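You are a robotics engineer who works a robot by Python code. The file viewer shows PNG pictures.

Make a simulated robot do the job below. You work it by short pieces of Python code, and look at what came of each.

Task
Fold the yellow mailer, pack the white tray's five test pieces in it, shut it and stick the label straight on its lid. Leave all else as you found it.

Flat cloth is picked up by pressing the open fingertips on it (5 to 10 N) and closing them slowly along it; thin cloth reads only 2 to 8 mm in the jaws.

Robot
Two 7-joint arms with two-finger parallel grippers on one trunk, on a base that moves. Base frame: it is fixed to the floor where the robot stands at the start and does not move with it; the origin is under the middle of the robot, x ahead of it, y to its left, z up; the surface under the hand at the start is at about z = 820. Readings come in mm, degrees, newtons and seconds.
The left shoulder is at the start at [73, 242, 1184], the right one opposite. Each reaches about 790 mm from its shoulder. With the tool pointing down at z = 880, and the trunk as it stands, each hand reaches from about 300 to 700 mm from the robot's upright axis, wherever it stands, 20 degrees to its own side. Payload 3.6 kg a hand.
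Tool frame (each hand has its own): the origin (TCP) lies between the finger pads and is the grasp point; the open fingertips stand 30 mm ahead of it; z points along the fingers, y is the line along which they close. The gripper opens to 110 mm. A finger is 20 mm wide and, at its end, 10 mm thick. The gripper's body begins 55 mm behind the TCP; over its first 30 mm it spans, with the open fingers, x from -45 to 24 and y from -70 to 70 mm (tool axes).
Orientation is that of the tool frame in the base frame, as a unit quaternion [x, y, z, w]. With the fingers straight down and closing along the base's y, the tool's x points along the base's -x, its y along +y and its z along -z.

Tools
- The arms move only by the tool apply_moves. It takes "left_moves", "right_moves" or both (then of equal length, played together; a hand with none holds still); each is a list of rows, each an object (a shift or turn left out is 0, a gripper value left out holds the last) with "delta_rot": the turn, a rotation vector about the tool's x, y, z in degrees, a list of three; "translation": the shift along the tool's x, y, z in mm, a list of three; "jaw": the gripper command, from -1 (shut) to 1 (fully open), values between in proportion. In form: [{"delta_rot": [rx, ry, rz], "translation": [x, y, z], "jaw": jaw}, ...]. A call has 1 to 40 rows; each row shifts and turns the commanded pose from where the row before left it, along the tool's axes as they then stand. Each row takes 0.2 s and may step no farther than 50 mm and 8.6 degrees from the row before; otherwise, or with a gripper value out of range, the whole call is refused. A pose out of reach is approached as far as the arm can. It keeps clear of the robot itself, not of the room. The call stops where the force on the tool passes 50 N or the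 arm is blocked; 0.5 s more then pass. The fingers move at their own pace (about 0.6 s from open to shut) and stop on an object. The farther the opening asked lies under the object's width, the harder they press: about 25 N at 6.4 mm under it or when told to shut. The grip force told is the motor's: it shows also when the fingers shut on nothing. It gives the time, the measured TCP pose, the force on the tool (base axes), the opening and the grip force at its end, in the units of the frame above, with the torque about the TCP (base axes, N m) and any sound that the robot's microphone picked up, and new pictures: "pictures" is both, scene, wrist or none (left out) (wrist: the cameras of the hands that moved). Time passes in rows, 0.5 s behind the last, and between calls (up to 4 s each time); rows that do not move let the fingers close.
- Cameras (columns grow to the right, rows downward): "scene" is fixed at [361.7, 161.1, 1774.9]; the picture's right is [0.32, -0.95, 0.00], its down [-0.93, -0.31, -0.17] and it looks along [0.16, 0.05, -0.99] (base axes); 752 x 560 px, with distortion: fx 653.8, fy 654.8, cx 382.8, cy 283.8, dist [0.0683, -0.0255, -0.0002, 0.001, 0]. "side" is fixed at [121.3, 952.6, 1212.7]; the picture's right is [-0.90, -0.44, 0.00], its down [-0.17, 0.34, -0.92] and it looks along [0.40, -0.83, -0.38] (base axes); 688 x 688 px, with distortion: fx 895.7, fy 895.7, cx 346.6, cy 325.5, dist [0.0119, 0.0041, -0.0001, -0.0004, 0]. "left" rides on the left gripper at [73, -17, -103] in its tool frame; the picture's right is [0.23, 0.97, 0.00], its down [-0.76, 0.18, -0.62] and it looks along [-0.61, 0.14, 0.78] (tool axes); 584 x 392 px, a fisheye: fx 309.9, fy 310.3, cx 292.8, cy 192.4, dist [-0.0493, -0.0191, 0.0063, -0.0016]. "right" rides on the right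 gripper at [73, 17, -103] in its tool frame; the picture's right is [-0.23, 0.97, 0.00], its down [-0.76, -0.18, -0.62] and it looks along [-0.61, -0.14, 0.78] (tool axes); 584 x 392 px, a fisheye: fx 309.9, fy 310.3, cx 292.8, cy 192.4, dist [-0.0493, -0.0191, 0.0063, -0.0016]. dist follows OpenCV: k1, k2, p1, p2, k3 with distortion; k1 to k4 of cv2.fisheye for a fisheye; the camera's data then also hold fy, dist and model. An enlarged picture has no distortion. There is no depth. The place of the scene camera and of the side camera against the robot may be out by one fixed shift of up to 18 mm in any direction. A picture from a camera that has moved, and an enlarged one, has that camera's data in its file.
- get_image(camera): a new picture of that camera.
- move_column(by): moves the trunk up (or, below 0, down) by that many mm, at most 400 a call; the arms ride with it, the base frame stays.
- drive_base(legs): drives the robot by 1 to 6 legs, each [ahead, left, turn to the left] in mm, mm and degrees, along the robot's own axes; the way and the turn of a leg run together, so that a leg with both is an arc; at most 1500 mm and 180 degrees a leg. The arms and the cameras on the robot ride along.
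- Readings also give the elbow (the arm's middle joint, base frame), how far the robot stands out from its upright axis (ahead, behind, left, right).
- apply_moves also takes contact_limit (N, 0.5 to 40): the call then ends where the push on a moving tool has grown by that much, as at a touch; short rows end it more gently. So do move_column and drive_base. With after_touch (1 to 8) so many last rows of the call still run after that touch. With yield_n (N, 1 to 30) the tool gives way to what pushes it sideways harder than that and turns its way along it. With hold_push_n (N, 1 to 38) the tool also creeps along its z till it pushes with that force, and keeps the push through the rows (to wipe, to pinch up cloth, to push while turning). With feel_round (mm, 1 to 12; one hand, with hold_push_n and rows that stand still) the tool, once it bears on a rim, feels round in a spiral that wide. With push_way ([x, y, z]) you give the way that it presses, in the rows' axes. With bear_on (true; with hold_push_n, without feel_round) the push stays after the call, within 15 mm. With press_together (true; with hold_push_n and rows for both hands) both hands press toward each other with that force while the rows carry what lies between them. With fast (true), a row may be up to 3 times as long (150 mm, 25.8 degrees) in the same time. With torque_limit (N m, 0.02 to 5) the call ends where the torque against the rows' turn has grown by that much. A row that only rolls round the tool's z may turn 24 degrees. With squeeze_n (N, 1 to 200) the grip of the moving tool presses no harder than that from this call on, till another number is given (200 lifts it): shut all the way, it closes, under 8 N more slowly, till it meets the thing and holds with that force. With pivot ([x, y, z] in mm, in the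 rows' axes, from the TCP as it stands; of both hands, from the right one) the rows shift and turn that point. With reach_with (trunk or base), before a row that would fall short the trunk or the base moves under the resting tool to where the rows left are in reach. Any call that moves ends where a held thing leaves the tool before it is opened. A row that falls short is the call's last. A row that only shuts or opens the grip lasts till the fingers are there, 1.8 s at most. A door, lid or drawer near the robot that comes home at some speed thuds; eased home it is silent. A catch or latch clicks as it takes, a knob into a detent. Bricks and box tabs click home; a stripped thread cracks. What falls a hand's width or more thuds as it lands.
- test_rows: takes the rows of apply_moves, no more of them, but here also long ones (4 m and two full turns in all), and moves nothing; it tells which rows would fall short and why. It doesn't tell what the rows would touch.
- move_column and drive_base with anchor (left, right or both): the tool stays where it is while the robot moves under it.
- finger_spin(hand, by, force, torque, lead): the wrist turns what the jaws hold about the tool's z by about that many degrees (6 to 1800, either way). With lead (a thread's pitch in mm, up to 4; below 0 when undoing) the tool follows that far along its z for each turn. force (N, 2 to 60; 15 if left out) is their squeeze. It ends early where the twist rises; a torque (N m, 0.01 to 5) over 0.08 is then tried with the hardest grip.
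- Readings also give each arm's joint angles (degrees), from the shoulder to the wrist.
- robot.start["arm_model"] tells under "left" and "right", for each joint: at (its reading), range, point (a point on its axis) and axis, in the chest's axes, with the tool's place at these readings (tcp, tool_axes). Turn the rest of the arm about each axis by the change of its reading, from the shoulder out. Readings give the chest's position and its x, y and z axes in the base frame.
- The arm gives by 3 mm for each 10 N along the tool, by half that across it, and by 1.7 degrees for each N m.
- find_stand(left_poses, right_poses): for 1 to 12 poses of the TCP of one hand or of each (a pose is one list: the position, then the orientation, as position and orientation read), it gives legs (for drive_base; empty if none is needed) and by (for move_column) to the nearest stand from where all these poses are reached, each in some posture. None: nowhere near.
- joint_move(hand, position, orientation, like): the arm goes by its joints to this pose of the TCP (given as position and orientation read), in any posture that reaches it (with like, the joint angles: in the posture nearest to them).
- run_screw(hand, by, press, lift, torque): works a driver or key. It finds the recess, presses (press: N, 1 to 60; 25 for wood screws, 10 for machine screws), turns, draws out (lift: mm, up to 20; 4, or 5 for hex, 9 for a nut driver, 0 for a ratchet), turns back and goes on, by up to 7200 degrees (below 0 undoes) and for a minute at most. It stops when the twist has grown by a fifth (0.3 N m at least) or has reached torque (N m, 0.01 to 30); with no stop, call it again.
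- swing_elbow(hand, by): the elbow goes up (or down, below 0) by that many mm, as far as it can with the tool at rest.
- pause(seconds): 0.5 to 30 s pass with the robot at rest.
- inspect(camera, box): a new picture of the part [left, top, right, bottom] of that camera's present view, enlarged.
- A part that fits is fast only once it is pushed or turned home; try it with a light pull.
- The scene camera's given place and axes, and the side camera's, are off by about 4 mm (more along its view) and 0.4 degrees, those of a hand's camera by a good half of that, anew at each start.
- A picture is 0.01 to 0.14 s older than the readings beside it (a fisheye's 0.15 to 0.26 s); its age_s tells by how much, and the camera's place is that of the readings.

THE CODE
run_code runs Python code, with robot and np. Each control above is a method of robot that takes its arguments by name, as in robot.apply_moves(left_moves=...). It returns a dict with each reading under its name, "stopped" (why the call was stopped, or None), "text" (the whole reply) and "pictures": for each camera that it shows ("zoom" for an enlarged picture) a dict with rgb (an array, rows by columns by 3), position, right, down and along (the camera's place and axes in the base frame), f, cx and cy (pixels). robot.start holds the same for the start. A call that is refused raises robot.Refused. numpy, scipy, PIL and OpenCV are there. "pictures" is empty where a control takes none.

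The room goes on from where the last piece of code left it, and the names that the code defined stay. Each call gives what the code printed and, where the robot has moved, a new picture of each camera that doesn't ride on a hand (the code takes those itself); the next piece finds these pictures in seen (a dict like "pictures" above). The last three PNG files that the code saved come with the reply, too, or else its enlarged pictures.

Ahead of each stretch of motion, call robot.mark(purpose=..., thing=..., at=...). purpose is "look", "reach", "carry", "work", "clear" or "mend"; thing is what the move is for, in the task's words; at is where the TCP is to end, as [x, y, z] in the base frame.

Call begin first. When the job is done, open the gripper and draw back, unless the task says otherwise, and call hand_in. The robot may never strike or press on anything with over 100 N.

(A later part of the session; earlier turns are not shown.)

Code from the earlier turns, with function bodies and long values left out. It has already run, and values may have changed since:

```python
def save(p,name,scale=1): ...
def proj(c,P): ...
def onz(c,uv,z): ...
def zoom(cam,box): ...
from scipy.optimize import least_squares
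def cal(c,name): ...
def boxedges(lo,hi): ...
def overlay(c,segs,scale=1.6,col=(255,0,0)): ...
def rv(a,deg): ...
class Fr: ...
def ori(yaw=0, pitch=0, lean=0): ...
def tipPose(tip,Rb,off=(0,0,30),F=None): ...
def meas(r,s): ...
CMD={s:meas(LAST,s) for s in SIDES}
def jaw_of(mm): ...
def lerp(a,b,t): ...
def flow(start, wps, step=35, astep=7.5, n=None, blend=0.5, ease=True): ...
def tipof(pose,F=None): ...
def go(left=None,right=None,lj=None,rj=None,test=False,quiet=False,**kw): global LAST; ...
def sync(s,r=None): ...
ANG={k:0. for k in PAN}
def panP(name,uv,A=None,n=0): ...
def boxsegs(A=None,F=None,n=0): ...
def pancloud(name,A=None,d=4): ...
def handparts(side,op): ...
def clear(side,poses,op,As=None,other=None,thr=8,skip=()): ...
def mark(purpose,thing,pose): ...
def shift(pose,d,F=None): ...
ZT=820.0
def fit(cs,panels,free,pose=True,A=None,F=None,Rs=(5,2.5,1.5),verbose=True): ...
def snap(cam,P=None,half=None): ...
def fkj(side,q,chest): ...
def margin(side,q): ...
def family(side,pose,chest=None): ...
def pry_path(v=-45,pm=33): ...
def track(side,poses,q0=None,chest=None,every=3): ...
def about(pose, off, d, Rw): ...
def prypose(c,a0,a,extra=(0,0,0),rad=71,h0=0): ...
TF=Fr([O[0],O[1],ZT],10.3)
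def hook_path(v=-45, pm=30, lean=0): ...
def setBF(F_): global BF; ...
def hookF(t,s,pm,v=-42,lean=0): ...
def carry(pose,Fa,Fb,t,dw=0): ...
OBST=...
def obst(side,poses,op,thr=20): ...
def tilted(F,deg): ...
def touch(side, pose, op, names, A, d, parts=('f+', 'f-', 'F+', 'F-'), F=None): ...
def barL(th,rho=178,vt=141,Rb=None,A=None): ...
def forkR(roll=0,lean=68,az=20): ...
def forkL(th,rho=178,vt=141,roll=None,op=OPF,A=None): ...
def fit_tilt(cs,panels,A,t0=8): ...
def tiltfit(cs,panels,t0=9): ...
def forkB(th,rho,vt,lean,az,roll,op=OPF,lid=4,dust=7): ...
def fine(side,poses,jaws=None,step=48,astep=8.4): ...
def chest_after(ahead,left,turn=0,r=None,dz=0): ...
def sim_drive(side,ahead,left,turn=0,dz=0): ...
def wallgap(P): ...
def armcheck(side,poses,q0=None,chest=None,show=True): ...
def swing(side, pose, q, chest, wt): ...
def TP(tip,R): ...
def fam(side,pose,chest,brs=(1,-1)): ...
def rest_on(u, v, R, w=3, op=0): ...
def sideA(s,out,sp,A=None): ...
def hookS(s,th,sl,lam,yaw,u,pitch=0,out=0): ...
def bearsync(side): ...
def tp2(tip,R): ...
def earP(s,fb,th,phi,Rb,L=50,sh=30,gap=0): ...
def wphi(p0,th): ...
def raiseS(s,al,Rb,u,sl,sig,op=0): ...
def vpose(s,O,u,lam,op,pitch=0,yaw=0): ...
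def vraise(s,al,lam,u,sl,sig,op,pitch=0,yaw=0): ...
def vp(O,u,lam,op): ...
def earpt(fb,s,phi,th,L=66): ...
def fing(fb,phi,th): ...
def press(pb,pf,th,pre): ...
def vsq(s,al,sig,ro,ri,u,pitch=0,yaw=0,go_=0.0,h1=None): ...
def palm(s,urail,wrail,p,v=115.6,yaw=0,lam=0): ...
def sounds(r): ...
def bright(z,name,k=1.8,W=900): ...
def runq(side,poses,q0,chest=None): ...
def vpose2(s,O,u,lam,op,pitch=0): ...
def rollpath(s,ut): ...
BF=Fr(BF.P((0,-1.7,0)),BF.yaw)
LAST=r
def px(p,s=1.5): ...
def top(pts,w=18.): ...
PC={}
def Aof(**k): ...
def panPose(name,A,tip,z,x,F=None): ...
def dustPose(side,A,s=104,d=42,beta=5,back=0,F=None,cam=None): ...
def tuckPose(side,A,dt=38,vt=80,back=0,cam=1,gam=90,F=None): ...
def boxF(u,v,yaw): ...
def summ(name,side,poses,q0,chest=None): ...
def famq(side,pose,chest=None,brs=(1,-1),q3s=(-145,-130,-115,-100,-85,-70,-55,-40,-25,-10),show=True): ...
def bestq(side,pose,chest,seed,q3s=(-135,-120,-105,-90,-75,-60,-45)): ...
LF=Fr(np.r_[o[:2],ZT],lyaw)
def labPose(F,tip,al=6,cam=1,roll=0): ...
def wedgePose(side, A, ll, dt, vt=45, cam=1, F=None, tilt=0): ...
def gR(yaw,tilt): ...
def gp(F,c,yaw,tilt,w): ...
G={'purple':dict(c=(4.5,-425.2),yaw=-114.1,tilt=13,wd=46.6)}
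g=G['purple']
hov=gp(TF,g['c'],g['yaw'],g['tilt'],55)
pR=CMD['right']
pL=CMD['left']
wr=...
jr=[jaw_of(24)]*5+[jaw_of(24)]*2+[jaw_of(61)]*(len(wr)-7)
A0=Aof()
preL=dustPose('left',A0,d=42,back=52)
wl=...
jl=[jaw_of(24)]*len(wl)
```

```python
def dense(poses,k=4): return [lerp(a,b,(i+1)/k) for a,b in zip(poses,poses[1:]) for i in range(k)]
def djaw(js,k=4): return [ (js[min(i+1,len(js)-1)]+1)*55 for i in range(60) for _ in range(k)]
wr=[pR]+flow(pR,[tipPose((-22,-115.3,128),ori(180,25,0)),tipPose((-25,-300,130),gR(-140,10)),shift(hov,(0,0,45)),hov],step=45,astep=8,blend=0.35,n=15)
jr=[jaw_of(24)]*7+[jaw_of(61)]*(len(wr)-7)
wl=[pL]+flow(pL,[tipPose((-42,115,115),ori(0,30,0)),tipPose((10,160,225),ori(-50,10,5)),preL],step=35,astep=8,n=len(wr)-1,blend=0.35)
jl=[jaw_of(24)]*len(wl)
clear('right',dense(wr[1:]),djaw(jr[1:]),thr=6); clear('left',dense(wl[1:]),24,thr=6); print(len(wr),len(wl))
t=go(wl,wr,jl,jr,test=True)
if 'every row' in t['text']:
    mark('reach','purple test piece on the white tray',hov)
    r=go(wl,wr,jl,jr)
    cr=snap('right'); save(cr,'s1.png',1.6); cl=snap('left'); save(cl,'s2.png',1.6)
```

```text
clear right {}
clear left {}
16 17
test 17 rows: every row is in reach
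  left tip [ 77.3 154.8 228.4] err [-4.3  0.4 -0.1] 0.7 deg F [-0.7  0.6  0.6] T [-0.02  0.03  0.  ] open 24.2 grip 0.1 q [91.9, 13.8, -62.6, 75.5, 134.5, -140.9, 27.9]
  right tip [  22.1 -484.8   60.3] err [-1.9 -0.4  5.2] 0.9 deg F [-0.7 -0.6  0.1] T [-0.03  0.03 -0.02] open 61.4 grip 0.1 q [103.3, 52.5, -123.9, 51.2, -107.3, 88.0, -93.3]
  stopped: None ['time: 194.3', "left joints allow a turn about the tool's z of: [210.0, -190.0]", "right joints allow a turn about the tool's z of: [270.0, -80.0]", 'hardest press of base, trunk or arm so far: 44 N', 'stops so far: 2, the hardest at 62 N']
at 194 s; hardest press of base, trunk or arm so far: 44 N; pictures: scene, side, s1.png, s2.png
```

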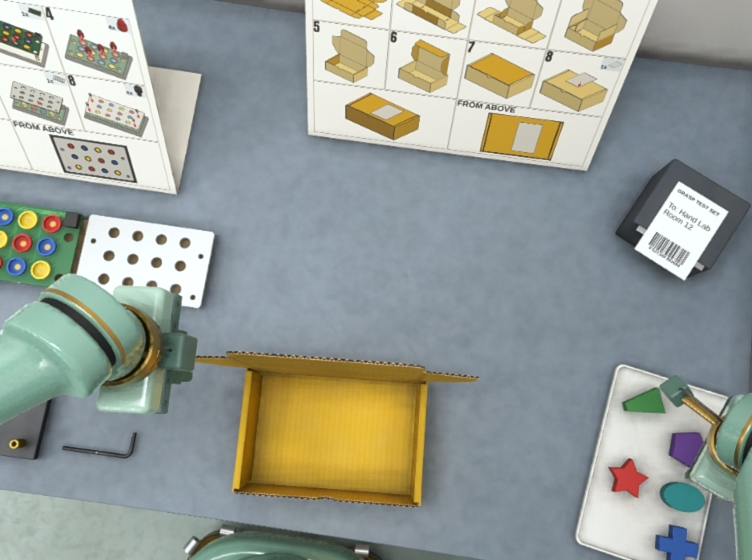

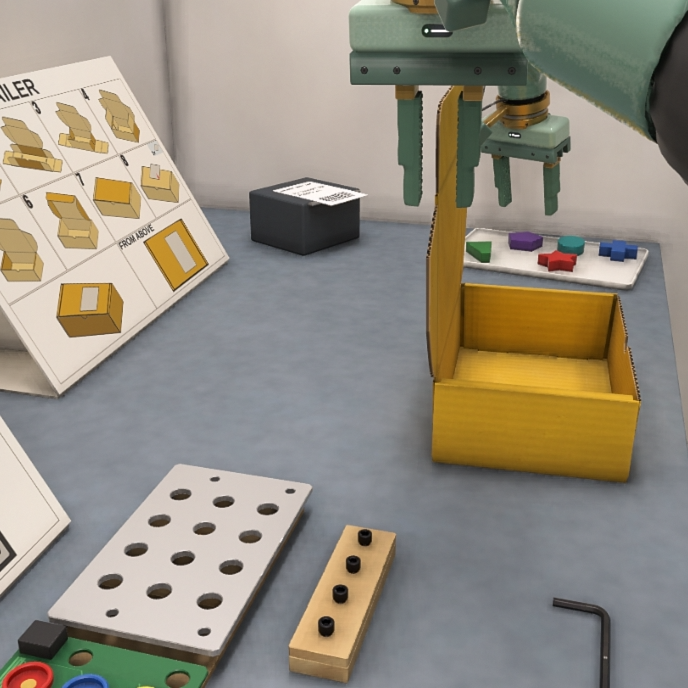

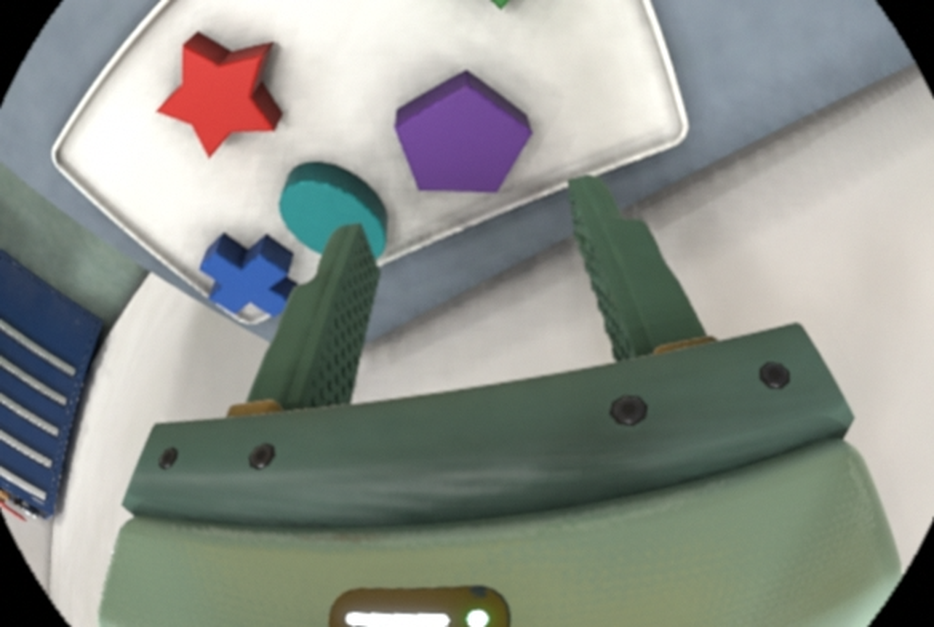

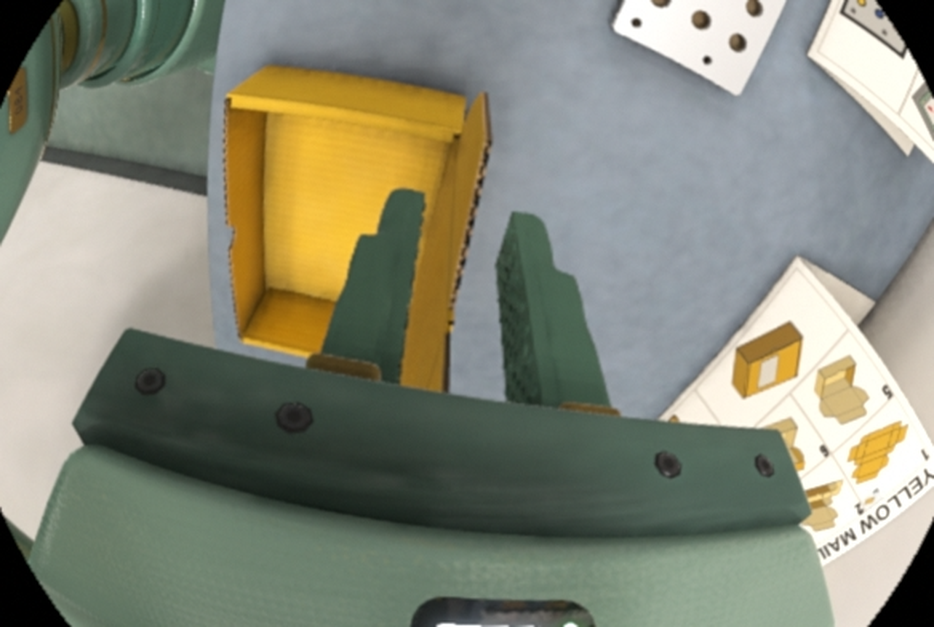

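```python
sync('right'); sync('left')
def pcsegs(d=(0,0)):
    S=[]
    for k,v in PC.items():
        P=TF.P(np.c_[v+np.array(d),np.full(len(v),18.)])
        S+=[(a,b) for a,b in zip(P,np.roll(P,-1,0))]
    return S
zr=cal(zoom('right',[80,0,380,201]),'right'); overlay(zr,pcsegs(),1.8).save('s1.png')
sc=snap('scene',(0,0,60),170); sd=snap('side',(0,0,120),230)
Fn,An=fit([sc,sd],['base','front','back','lid','tuck','dustL','dustR','outL','outR'],['front','back','lid','tuck','dustL','dustR'])
print(TF.inv(Fn.o),Fn.yaw)
overlay(sc,boxsegs(An,Fn),1.4).save('s2.png')
```

```text
fit n {'base': 0, 'front': 64, 'back': 0, 'lid': 0, 'tuck': 60, 'dustL': 48, 'dustR': 39, 'outL': 28, 'outR': 13} med 0.35 d [0.65 0.34 0.57] {'front': np.float64(87.4), 'back': np.float64(88.0), 'lid': np.float64(-0.3), 'tuck': np.float64(0.0), 'dustL': np.float64(0.5), 'dustR': np.float64(0.8)} yaw 14.35
[-48.92559274  55.96405994   0.        ] 14.347056608802278
at 194 s; hardest press of base, trunk or arm so far: 44 N; pictures: s1.png, s2.png
```

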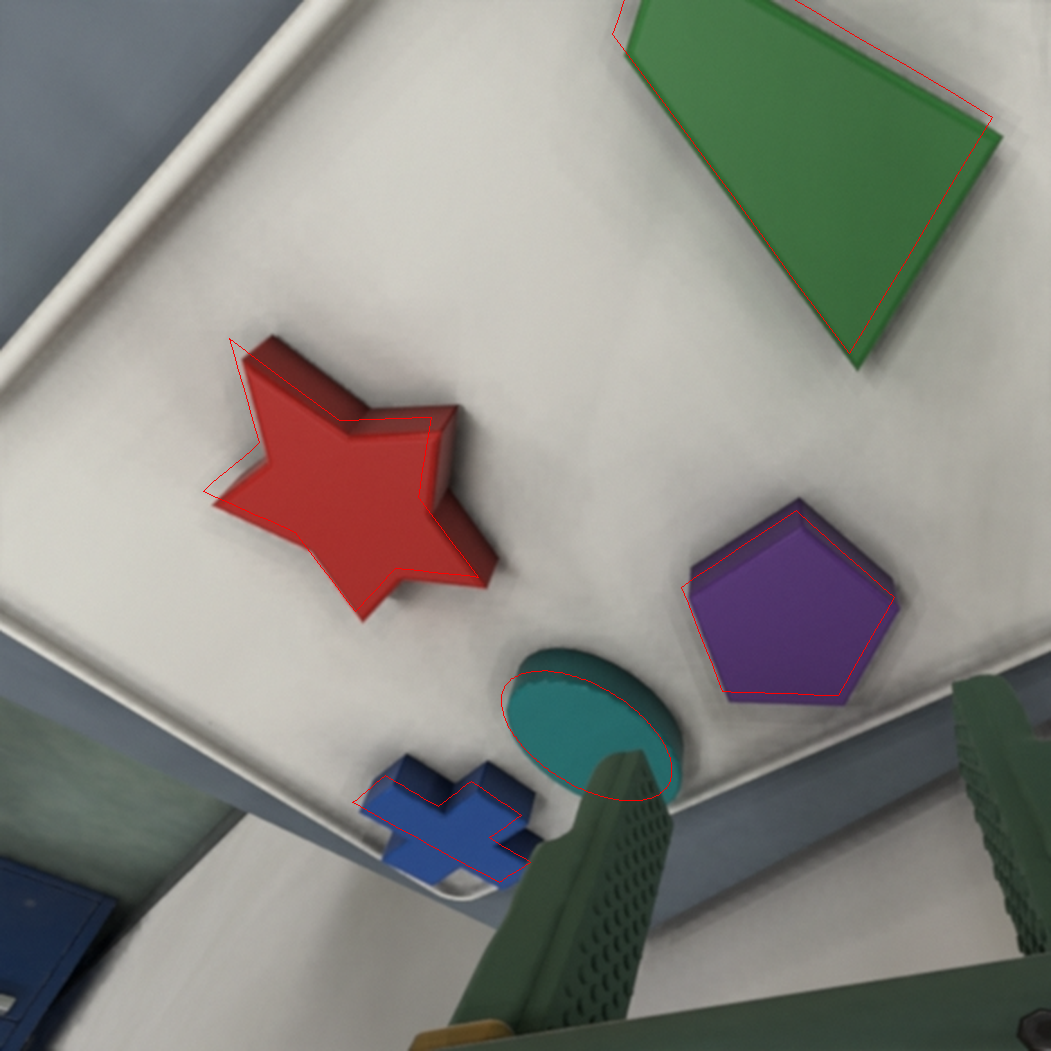

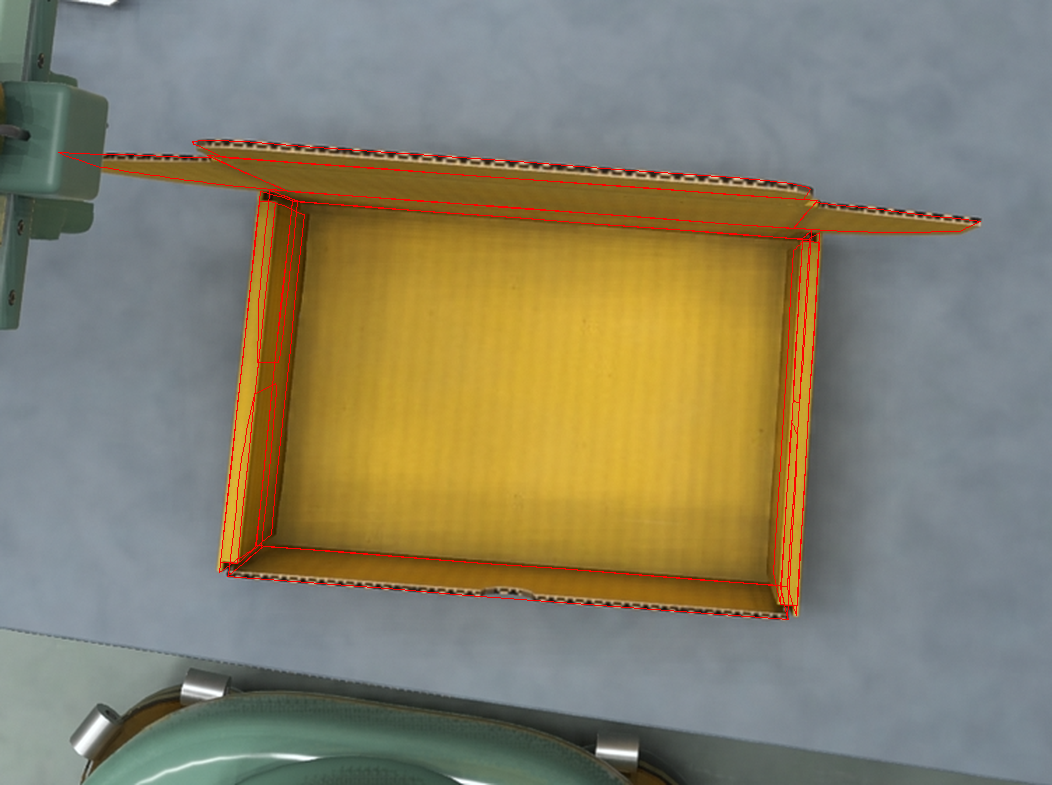

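```python
obs=[(PC['green'][3],(626,55)),(PC['green'][1],(1001,138)),(PC['green'][2],(857,368)),
(PC['red'][8],(243,360)),(PC['red'][0],(440,434)),(PC['red'][2],(487,587)),(PC['red'][4],(363,620)),(PC['red'][6],(215,505)),
(PC['purple'][0],(801,526)),(PC['purple'][1],(899,609)),(PC['purple'][2],(845,705)),(PC['purple'][3],(730,702)),(PC['purple'][4],(690,600)),
(PC['blue'][7],(360,812)),(PC['blue'][8],(391,787)),(PC['blue'][9],(444,817)),(PC['blue'][0],(478,793)),(PC['blue'][1],(529,823))]
X=np.array([np.r_[a,18] for a,b in obs]); U=px([b for a,b in obs],1.8)
for nz in (2,3):
    s_=least_squares(lambda d:(proj(zr,TF.P(X+np.r_[d,np.zeros(3-nz)]))-U).ravel(),np.zeros(nz),loss='soft_l1'); print(s_.x.round(2),np.abs(s_.fun).mean().round(2))
print((TF.inv(onz(zr,U,ZT+18))-X).round(1)[:,:2].tolist())
m=meas(LAST,'right'); S=[]
for k,b in handparts('right',61.4).items():
    if k[0] in 'fF': S+=[(m[0]+m[1]@np.array(a,float),m[0]+m[1]@np.array(c,float)) for a,c in boxedges(*b)]
overlay(cr,S,1.8).save('s1.png')
```

```text
[-0.59 -2.66] 1.39
[-0.04 -2.48  1.69] 0.76
[[0.0, -2.3], [0.1, -2.8], [-0.1, -2.7], [-1.5, -2.7], [-1.4, -2.5], [-0.6, -2.5], [-0.8, -2.0], [-1.1, -2.5], [-1.2, -3.2], [-0.6, -3.2], [-0.3, -3.7], [-0.8, -3.7], [-0.8, -3.5], [-2.2, -3.3], [-3.2, -3.3], [-2.8, -3.5], [-2.9, -3.9], [-1.3, -3.6]]
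at 194 s; hardest press of base, trunk or arm so far: 44 N; pictures: s1.png
```

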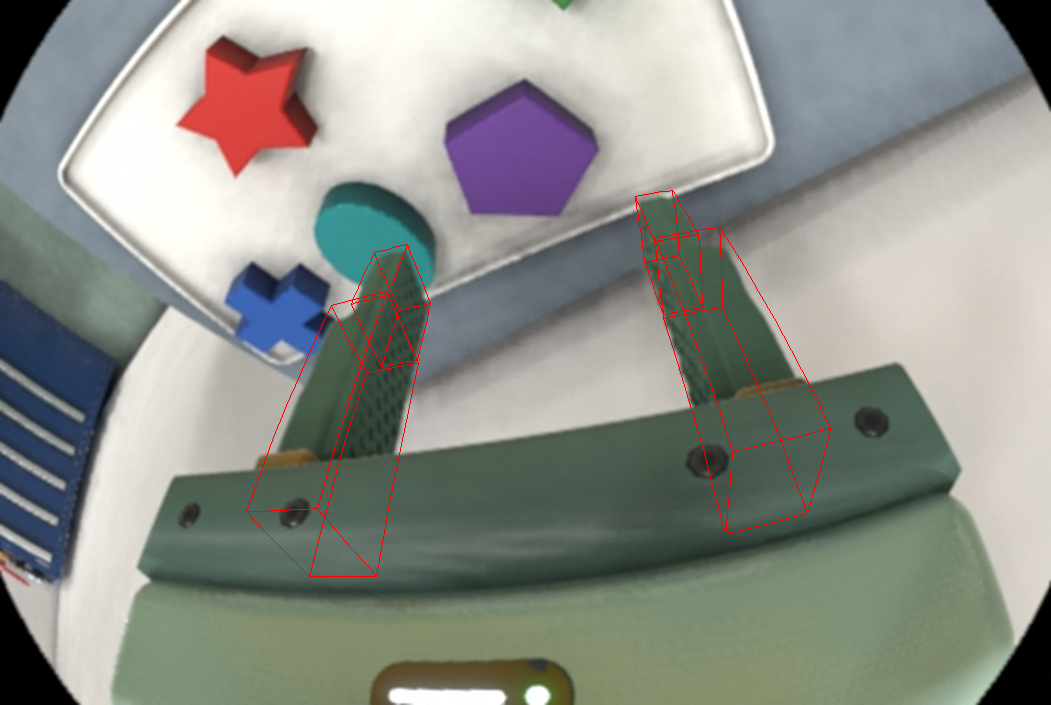

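```python
setBF(Fn); ANG.update({k:An[k] for k in ['front','back','lid','tuck','dustL','dustR']})
TP=Fr(TF.P((0,-2.5,1.5)),TF.yaw)
_hp0=handparts
def handparts(side,op):
    d=_hp0(side,op); h=max(60,op/2+15); d['body']=((-24,-h,-103),(24,h,-55)); return d
def piececheck(name,grasp,poses):
    v=PC[name]; P=TP.P(np.vstack([np.c_[v,np.full(len(v),w)] for w in (4,18)])); X=(P-grasp[0])@grasp[1]
    walls=BF.P(np.vstack([pancloud(k) for k in ('front','back','lid','dustR','spR','inR','outR','inL')])); from scipy.spatial import cKDTree
    T=cKDTree(walls); d=[T.query(X@p[1].T+p[0])[0].min()-1.5 for p in poses]
    E=BF.inv(X@poses[-1][1].T+poses[-1][0]); print('piece gap %.0f at %d'%(min(d),np.argmin(d)),'ends u',E[:,0].min().round(0),E[:,0].max().round(0),'v',E[:,1].min().round(0),E[:,1].max().round(0),'w',E[:,2].min().round(1)); return E[:len(v),:2]
def carryPath(grasp,g,c,yaw,wpl=9.3,uway=-12):
    pl=gp(BF,c,yaw,g['tilt'],wpl); y0=g['yaw']+TF.yaw-BF.yaw
    mid=tipPose((uway,-165,122),gR(y0+(yaw-y0)*0.62,g['tilt']))
    top=shift(pl,(-6 if c[0]>0 else 0,0,112))
    return pl,flow(grasp,[shift(grasp,(0,0,85)),mid,top,pl],step=44,astep=8.2,blend=0.42)
g=G['purple']; gr=gp(TP,g['c'],g['yaw'],g['tilt'],8.5)
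w1=flow(CMD['right'],[gr],step=25)
pl,w2=carryPath(gr,g,(38,-34),-12)
print(len(w1),len(w2)); clear('right',dense(w2),47,other=(CMD['left'],24),thr=15); clear('right',[pl],58,thr=15); E=piececheck('purple',gr,dense(w2))
q=summ('down','right',w1,np.array(LAST['right_joint angles'])); summ('carry','right',w2,q)
go(None,w1+w2,test=True);
```

```text
box in table frame [-48.9  55.6   0. ] 14.38
4 18
clear right {'hand': (99.2, 59), ('lid', 'bulge'): (11.3, 67), ('base', 'f+'): (4.1, 67), ('base', 'f-'): (4.1, 67), 'table': (7.1, 67)}
clear right {('base', 'f+'): (4.1, 0), ('base', 'f-'): (4.1, 0), ('lid', 'bulge'): (11.3, 0), 'table': (7.1, 0)}
piece gap 12 at 67 ends u 14.0 63.0 v -60.0 -11.0 w 4.8
  down       right n 4 margin   26 wall   63 table  172 err 0.000 maxstep   4 elbow w 326 end [  92.   49. -115.   42. -108.   84.  -96.]
  carry      right n18 margin   31 wall   63 table  172 err 0.000 maxstep  13 elbow w 345 end [  97.   27. -114.   97. -130.   75. -116.]
test 22 rows: every row is in reach
at 194 s; hardest press of base, trunk or arm so far: 44 N; pictures: scene, side
```

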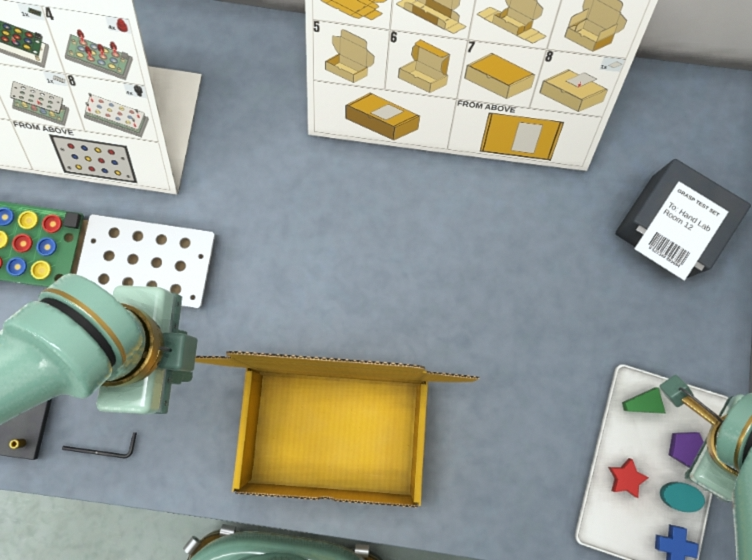

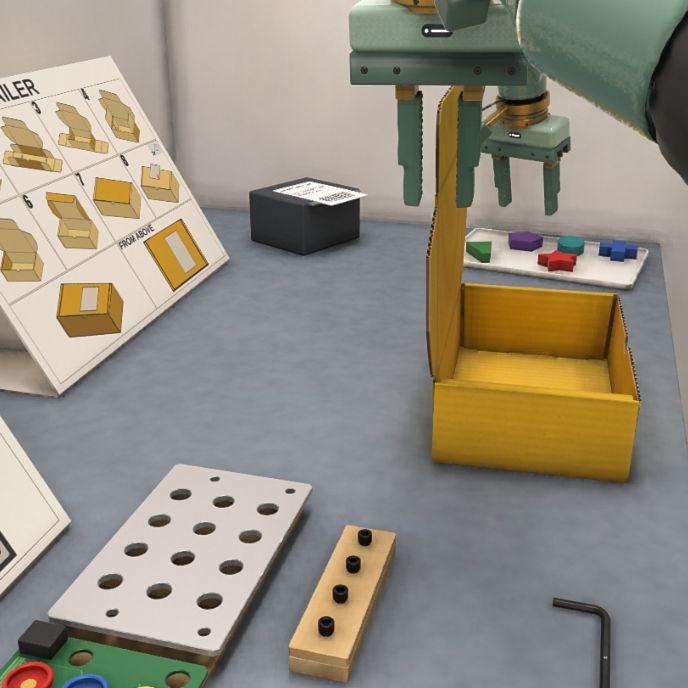

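```python
def grab(name,path,jaws,wd):
    mark('reach',name+' test piece on the white tray',path[-1])
    r=go(None,path+[path[-1]]*2,None,list(jaws)+[jaws[-1],jaw_of(wd-5.5)])
    ok=(not r['stopped']) and wd-5<r['right_opening']<wd+2.5 and r['right_grasp_force']>5
    print('held' if ok else 'CHECK'); return ok
def put(name,path,op):
    mark('carry',name+' test piece into the mailer',path[-1])
    r=go(None,path+[path[-1]]*2,None,[None]*(len(path)+1)+[jaw_of(op)]); print(sounds(r)); return r
pl,w2=carryPath(gr,g,(38,-34),-12,wpl=8.6)
if grab('purple',w1,[jaw_of(61)]*len(w1),46.6):
    r=put('purple',w2,57)
    cr=snap('right'); save(cr,'s1.png',1.5)
```

```text
right tip [  16.5 -487.     9.6] err [-1.9 -0.2 -0.4] 0.2 deg F [0.6 0.2 0.3] T [ 0.02 -0.01  0.01] open 45.8 grip 19.5 q [94.4, 49.5, -120.6, 43.9, -103.2, 81.8, -94.3]
  stopped: None ['time: 196.3', "right joints allow a turn about the tool's z of: [270.0, -80.0]", 'hardest press of base, trunk or arm so far: 44 N', 'stops so far: 2, the hardest at 62 N']
held
  right tip [ 37.9 -34.    6. ] err [-1.2  0.4 -2.6] 0.5 deg F [ 0.   0.2 -0.4] T [-0.01 -0.04 -0.01] open 57.1 grip 0.1 q [100.8, 24.9, -120.0, 97.4, -126.3, 70.3, -111.7]
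  stopped: None ['time: 200.6', "right joints allow a turn about the tool's z of: [310.0, -70.0]", 'hardest press of base, trunk or arm so far: 44 N', 'stops so far: 2, the hardest at 62 N']
[]
at 201 s; hardest press of base, trunk or arm so far: 44 N; pictures: scene, side, s1.png
```

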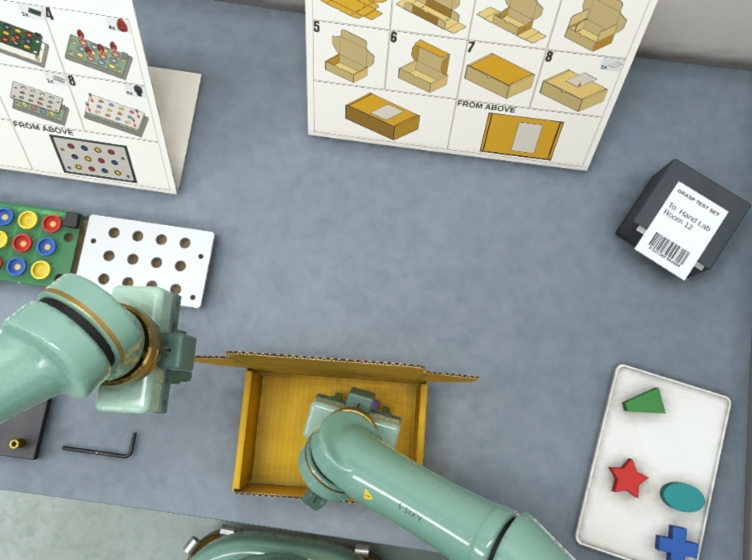

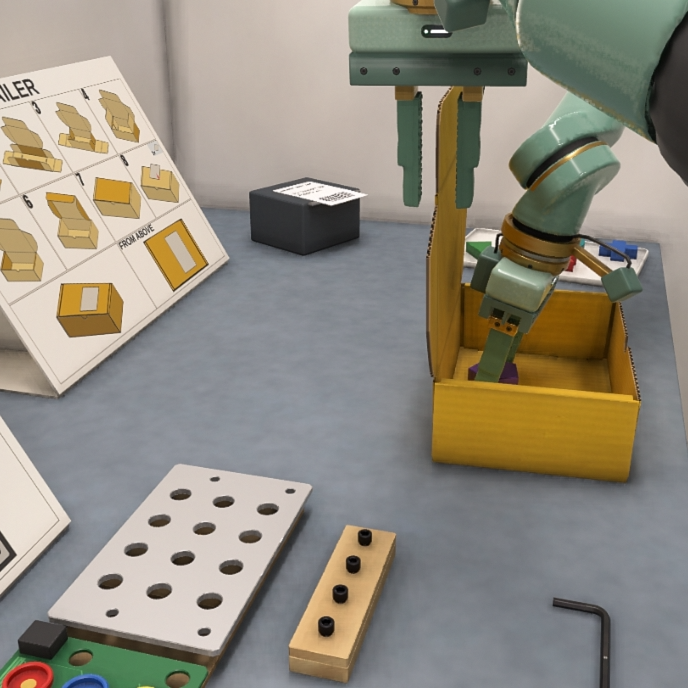

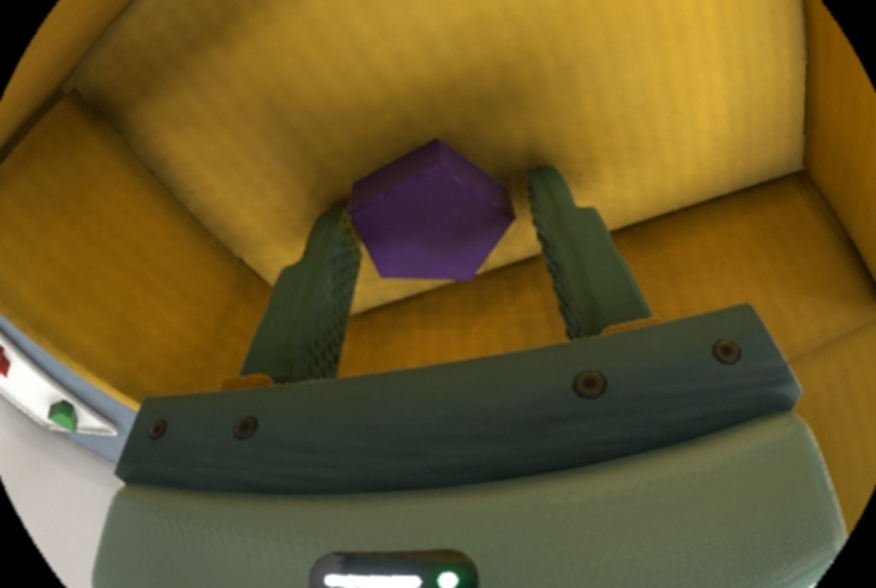

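```python
G['blue']=dict(c=(-124.8,-393.0),yaw=-91.5,tilt=0,wd=17.4,op=31)
G['red']=dict(c=(-45.2,-346.4),yaw=-95.8,tilt=0,wd=46,op=62)
G['green']=dict(c=(59.5,-378.0),yaw=-71.4,tilt=0,wd=35.4,op=50)
G['teal']=dict(c=(-62.0,-419.2),yaw=-92.5,tilt=13,wd=34.8,op=50)
PL={'blue':((-23,-42),-90),'red':((-22,-4),-90),'green':((-23,40),-90),'teal':((39,34),-12)}
COR=np.array([1.7,0.2,0.2])   # the right arm's tracking error over the tray
def trip(name,op0,show=True):
    g=G[name]; gr=gp(TP,g['c'],g['yaw'],g['tilt'],7.5 if g['tilt']==0 else 8.5); grc=shift(gr,COR)
    p0=CMD['right']; t0=tipof(p0); Rm=lerp(p0,grc,0.4)[1]
    up=shift(p0,(-6 if t0[0]>0 else 0,0,112)); mid=tipPose((-12 if name!='blue' else -35,-165,122),BF.R.T@Rm)
    w1=flow(p0,[up,mid,shift(grc,(0,0,80)),grc],step=44,astep=8.2,blend=0.42)
    j1=[jaw_of(op0)]*5+[jaw_of(g['op'])]*(len(w1)-5)
    pl,w2=carryPath(grc,g,*PL[name],wpl=10.6 if g['tilt'] else 9.6,uway=-12 if name!='blue' else -35)
    if show:
        print(name,len(w1),len(w2)); clear('right',dense(w1[1:]),djaw(j1[1:]),thr=10,other=(CMD['left'],24)); clear('right',dense(w2),g['wd']+10,other=(CMD['left'],24),thr=10); piececheck(name,grc,dense(w2))
        q=summ('reach','right',w1,np.array(LAST['right_joint angles'])); summ('carry','right',w2,q)
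        print([tuple(int(x) for x in TF.inv(p[0]+p[1][:,2]*30)) for p in w1[-6:]])
    return w1,j1,w2
w1,j1,w2=trip('blue',57)
t=go(None,w1+w2,test=True)
```

```text
blue 16 15
clear right {'hand': (101.1, 0), 'table': (9.2, 55)}
clear right {'hand': (98.9, 47), ('base', 'f+'): (6.6, 55), ('base', 'f-'): (6.6, 55), 'table': (9.6, 55)}
piece gap 18 at 46 ends u -33.0 1.0 v -90.0 -40.0 w 5.9
  reach      right n16 margin   26 wall   32 table  177 err 0.000 maxstep   9 elbow w 349 end [  95.   82. -111.   88. -111.   77. -104.]
  carry      right n15 margin   32 wall   32 table  178 err 0.000 maxstep  10 elbow w 310 end [  88.   34. -102.  102. -129.   89.  -50.]
[(-102, -279, 102), (-109, -320, 97), (-116, -360, 93), (-122, -392, 71), (-123, -395, 30), (-123, -395, 9)]
test 31 rows: every row is in reach
at 201 s; hardest press of base, trunk or arm so far: 44 N; pictures: scene, side
```

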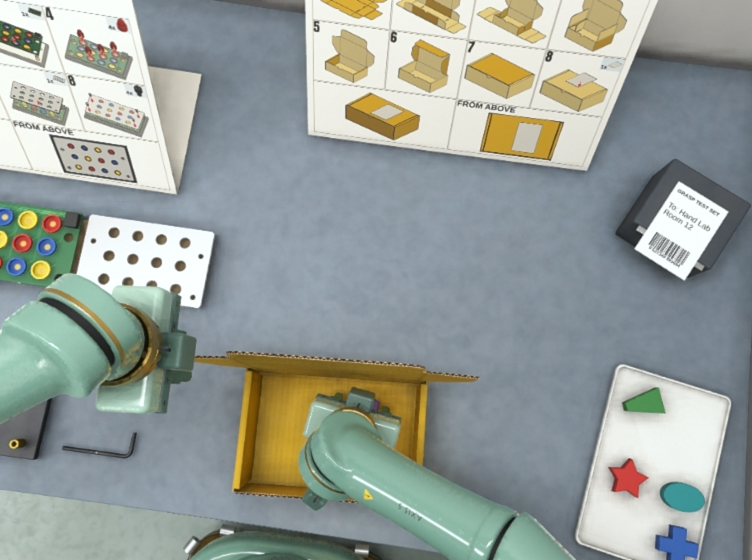

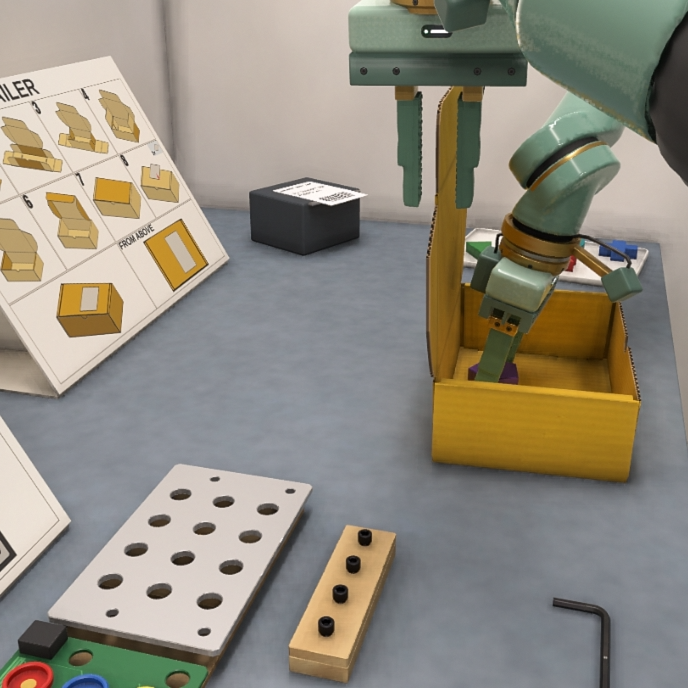

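```python
G['blue']['tilt']=10
def soft(w): return w[:-1]+[lerp(w[-2],w[-1],0.7),w[-1]]
def do(name,op0):
    g=G[name]; w1,j1,w2=trip(name,op0); w1=soft(w1); j1=j1+[j1[-1]]; w2=soft(w2)
    t=go(None,w1+w2,test=True)
    if 'every row' not in t['text']: return
    if grab(name,w1,j1,g['wd']):
        r=put(name,w2,g['wd']+10)
    cr=snap('right'); save(cr,'s1.png',1.5)
do('blue',57)
```

```text
blue 16 15
clear right {'hand': (100.9, 0), 'table': (8.5, 55)}
clear right {'hand': (79.6, 47), ('base', 'f+'): (6.1, 55), ('base', 'f-'): (6.1, 55), 'table': (8.9, 55)}
piece gap 18 at 46 ends u -33.0 1.0 v -90.0 -40.0 w 5.9
  reach      right n16 margin   24 wall   43 table  175 err 0.000 maxstep   9 elbow w 351 end [  97.   81. -114.   94. -126.   80.  -93.]
  carry      right n15 margin   30 wall   43 table  175 err 0.000 maxstep   9 elbow w 323 end [  92.   27. -107.  100. -132.   97.  -48.]
[(-102, -280, 103), (-109, -321, 98), (-116, -361, 94), (-122, -393, 72), (-123, -395, 30), (-123, -395, 10)]
test 33 rows: every row is in reach
  right tip [-106.3 -444.3    9.3] err [-0.1  0.9 -0.9] 0.3 deg F [0.3 0.4 1. ] T [-0.06 -0.04  0.02] open 17.1 grip 21.0 q [109.9, 80.4, -128.4, 95.4, -123.4, 77.9, -91.2]
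  stopped: None ['time: 205.2', "right joints allow a turn about the tool's z of: [260.0, -80.0]", 'hardest press of base, trunk or arm so far: 44 N', 'stops so far: 2, the hardest at 62 N']
held
  right tip [-24.7 -42.3   8.8] err [-1.7  0.6 -1.8] 0.2 deg F [-0.6  0.9 -0.7] T [ 0.02  0.01 -0.01] open 27.1 grip 0.1 q [94.0, 26.4, -109.5, 100.4, -130.3, 95.2, -45.7]
  stopped: None ['time: 209.1', "right joints allow a turn about the tool's z of: [240.0, -140.0]", 'hardest press of base, trunk or arm so far: 44 N', 'stops so far: 2, the hardest at 62 N']
[]
at 209 s; hardest press of base, trunk or arm so far: 44 N; pictures: scene, side, s1.png
```

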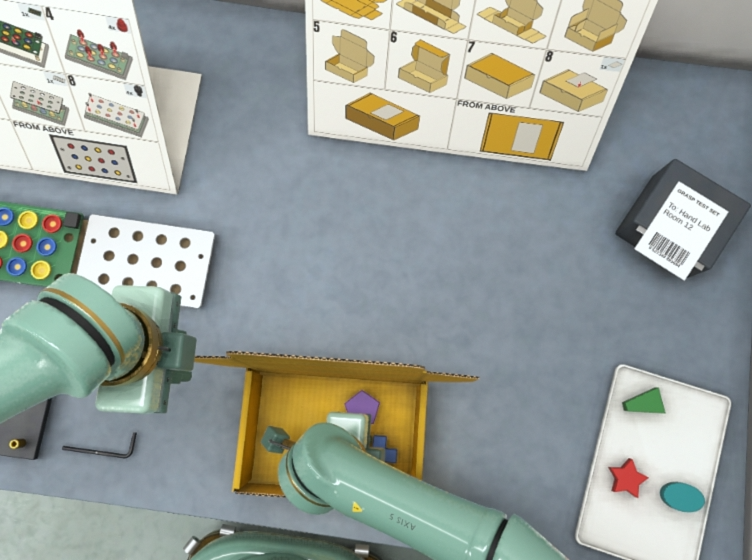

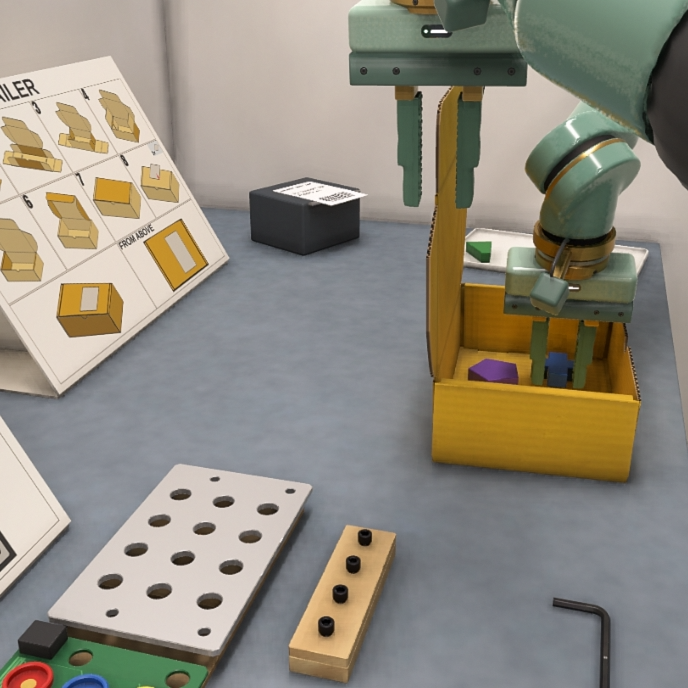

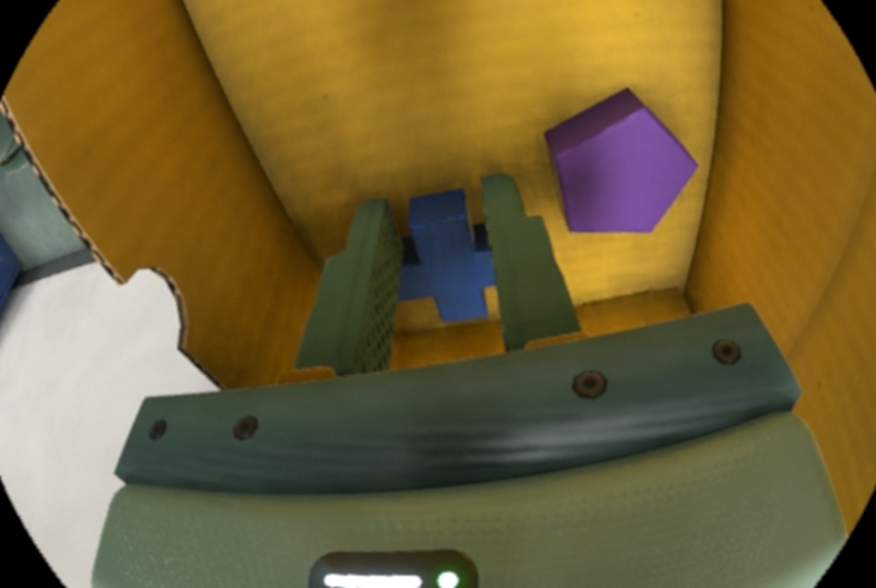

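```python
COR=np.array([1.0,-0.3,0.6]); PL['red']=((-20,-1),-90); PL['green']=((-21,42),-90)
do('red',27.4)
```

```text
red 14 15
clear right {'hand': (80.2, 0), 'table': (9.6, 47)}
clear right {'hand': (63.2, 47), ('base', 'f+'): (6.6, 55), ('base', 'f-'): (6.6, 55), 'table': (9.6, 55)}
piece gap 28 at 55 ends u -47.0 2.0 v -26.0 25.0 w 5.5
  reach      right n14 margin   36 wall   64 table  178 err 0.000 maxstep   7 elbow w 339 end [  92.   67. -107.   77. -110.   80.  -97.]
  carry      right n15 margin   37 wall   63 table  178 err 0.000 maxstep   7 elbow w 314 end [  90.   27. -104.   99. -126.   88.  -45.]
[(-46, -236, 104), (-45, -276, 99), (-44, -316, 93), (-44, -347, 70), (-44, -349, 30), (-44, -349, 9)]
test 31 rows: every row is in reach
  right tip [ -24.5 -403.7    9.6] err [-0.3  0.5  0. ] 0.4 deg F [-0.2 -0.7 -0.4] T [0.   0.02 0.02] open 44.9 grip 15.3 q [94.5, 67.5, -109.6, 78.3, -109.5, 79.2, -96.3]
  stopped: None ['time: 213.5', "right joints allow a turn about the tool's z of: [270.0, -70.0]", 'hardest press of base, trunk or arm so far: 44 N', 'stops so far: 2, the hardest at 62 N']
held
  right tip [-20.5   1.2   6.6] err [-0.5  2.4 -3. ] 0.4 deg F [ 0.7 -0.2 -0.7] T [ 0.02  0.   -0.02] open 56.4 grip 0.0 q [90.3, 26.4, -105.0, 99.1, -126.2, 87.2, -44.2]
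  stopped: None ['time: 217.5', "right joints allow a turn about the tool's z of: [240.0, -130.0]", 'hardest press of base, trunk or arm so far: 44 N', 'stops so far: 2, the hardest at 62 N']
[]
at 218 s; hardest press of base, trunk or arm so far: 44 N; pictures: scene, side, s1.png
```

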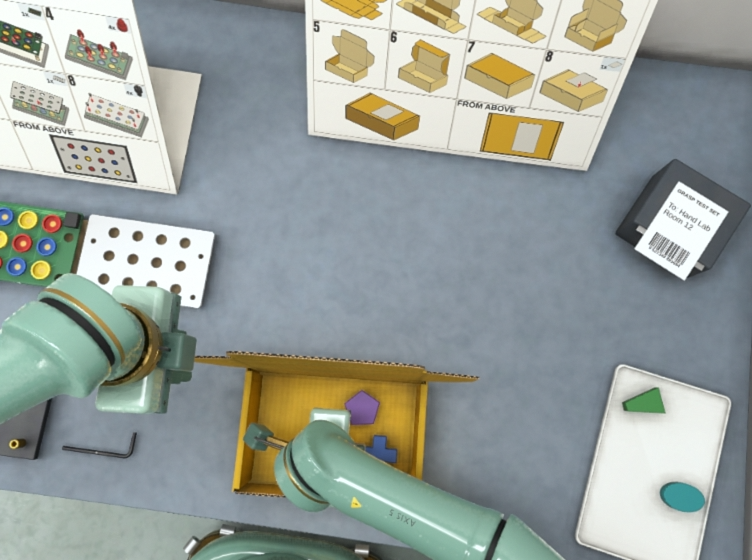

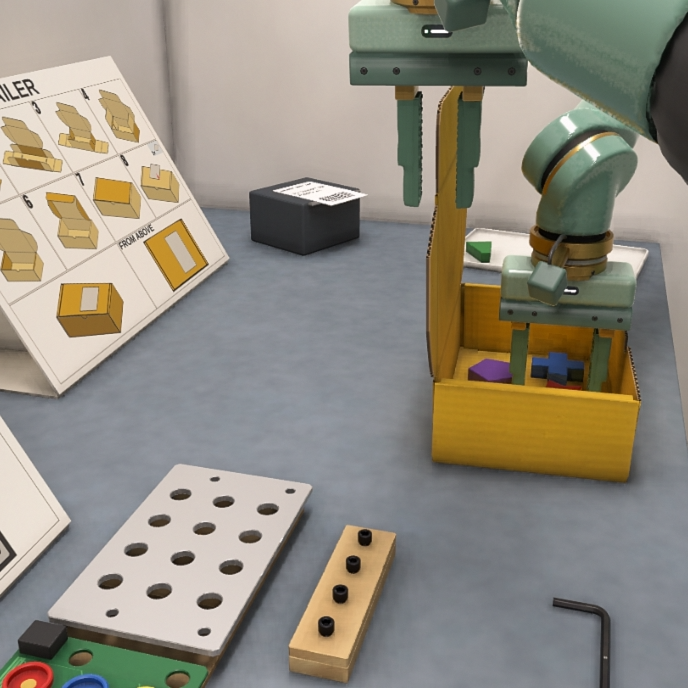

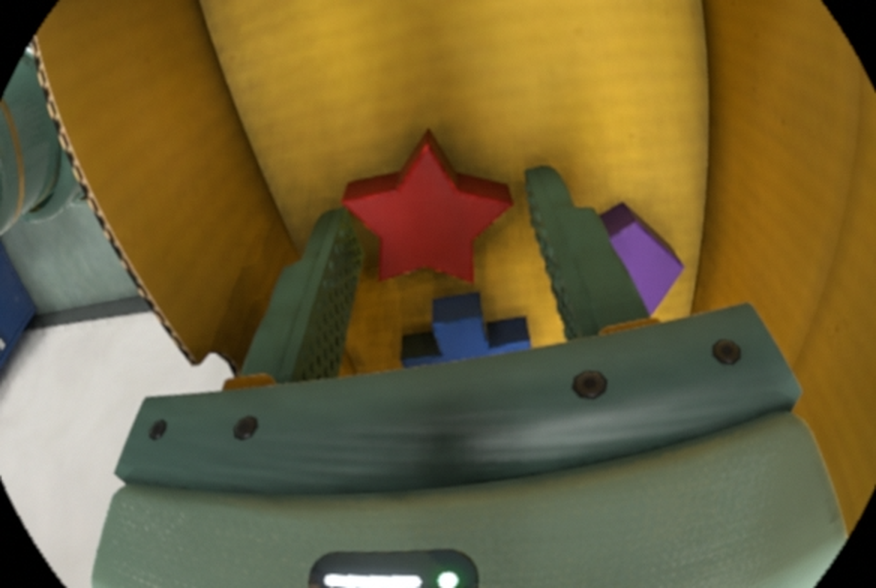

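```python
_cp=carryPath
def carryPath(grasp,g,c,yaw,wpl=9.3,uway=-12): return _cp(grasp,g,c,yaw,wpl=10.8 if g['tilt']==0 else 11.6,uway=uway)
COR=np.array([1.5,0,0.4]); PL['green']=((-21,41),-90)
do('green',56.4)
```

```text
green 16 17
clear right {'hand': (65.3, 0), 'table': (9.4, 55)}
clear right {'hand': (41.0, 53), ('base', 'f+'): (7.8, 63), ('base', 'f-'): (7.8, 63)}
piece gap 25 at 56 ends u -40.0 -5.0 v 36.0 86.0 w 6.9
  reach      right n16 margin    9 wall   68 table  177 err 0.033 maxstep  22 elbow w 291 end [  90.   43. -111.   31.  -92.   83. -147.]
  carry      right n17 margin  -87 wall   67 table  144 err 0.010 maxstep  35 elbow w 175 end [  44.  -45. -156.  -73.  -91.  120. -139.]
[(17, -272, 102), (32, -310, 97), (48, -348, 93), (60, -378, 71), (60, -380, 30), (60, -380, 9)]
test 35 rows: right hand would fall short: row 17 (row 17: the arm is stretched; short by 7.0 mm and 0.0 degrees; another posture of the arm reaches the last pose; with reach_with the robot looks for a place from which the rows are in reach)
at 218 s; hardest press of base, trunk or arm so far: 44 N; pictures: scene, side
```

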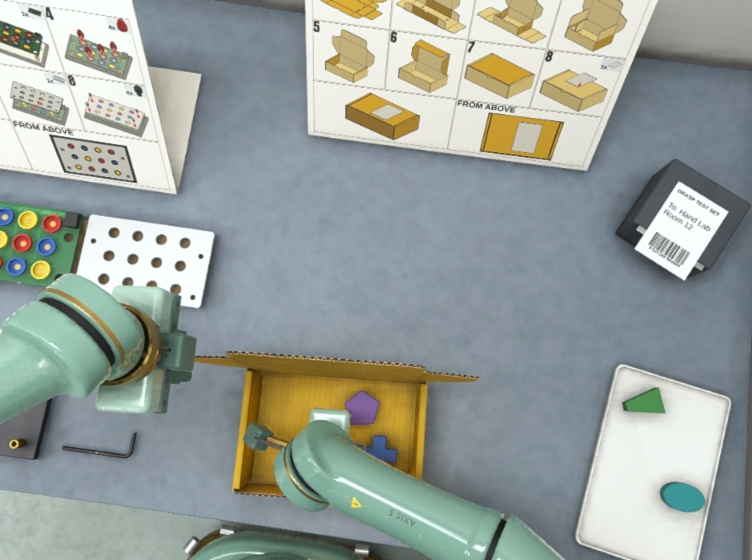

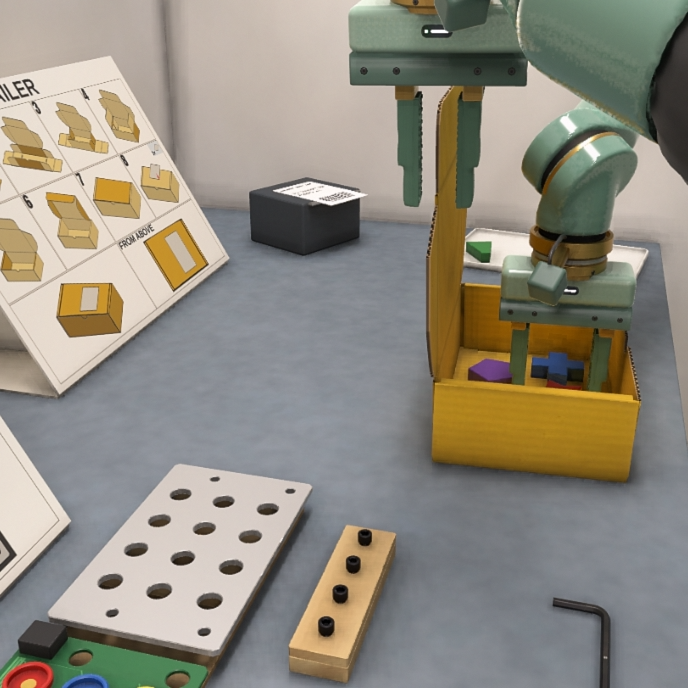

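```python
def carryPath(grasp,g,c,yaw,wpl=11.6,uway=-12):
    pl=gp(BF,c,yaw,g['tilt'],11.6); y0=g['yaw']+TF.yaw-BF.yaw
    mid=tipPose((uway,-105,118),gR(y0+(yaw-y0)*0.7,g['tilt']))
    top=shift(pl,(0,0,52))
    return pl,flow(grasp,[shift(grasp,(0,0,85)),mid,top,pl],step=44,astep=8.2,blend=0.42)
G['green']['tilt']=12; PL['green']=((-17,45),-72)
w1,j1,w2=trip('green',56.4); t=go(None,w1+w2,test=True)
```

```text
green 15 16
clear right {'hand': (65.3, 0), 'table': (8.3, 51)}
clear right {'hand': (25.5, 51), ('base', 'f+'): (6.5, 59), ('base', 'f-'): (6.5, 59), 'table': (9.5, 59)}
piece gap 22 at 55 ends u -38.0 -0.0 v 35.0 89.0 w 6.7
  reach      right n15 margin   34 wall  108 table  174 err 0.000 maxstep  13 elbow w 321 end [  90.   46. -108.   44. -111.   77. -129.]
  carry      right n16 margin   34 wall  108 table  175 err 0.000 maxstep  12 elbow w 333 end [  95.   11. -111.   92. -130.   95.  -56.]
[(12, -261, 104), (29, -302, 99), (45, -343, 94), (59, -377, 75), (61, -381, 32), (61, -381, 10)]
test 31 rows: every row is in reach
at 218 s; hardest press of base, trunk or arm so far: 44 N; pictures: scene, side
```

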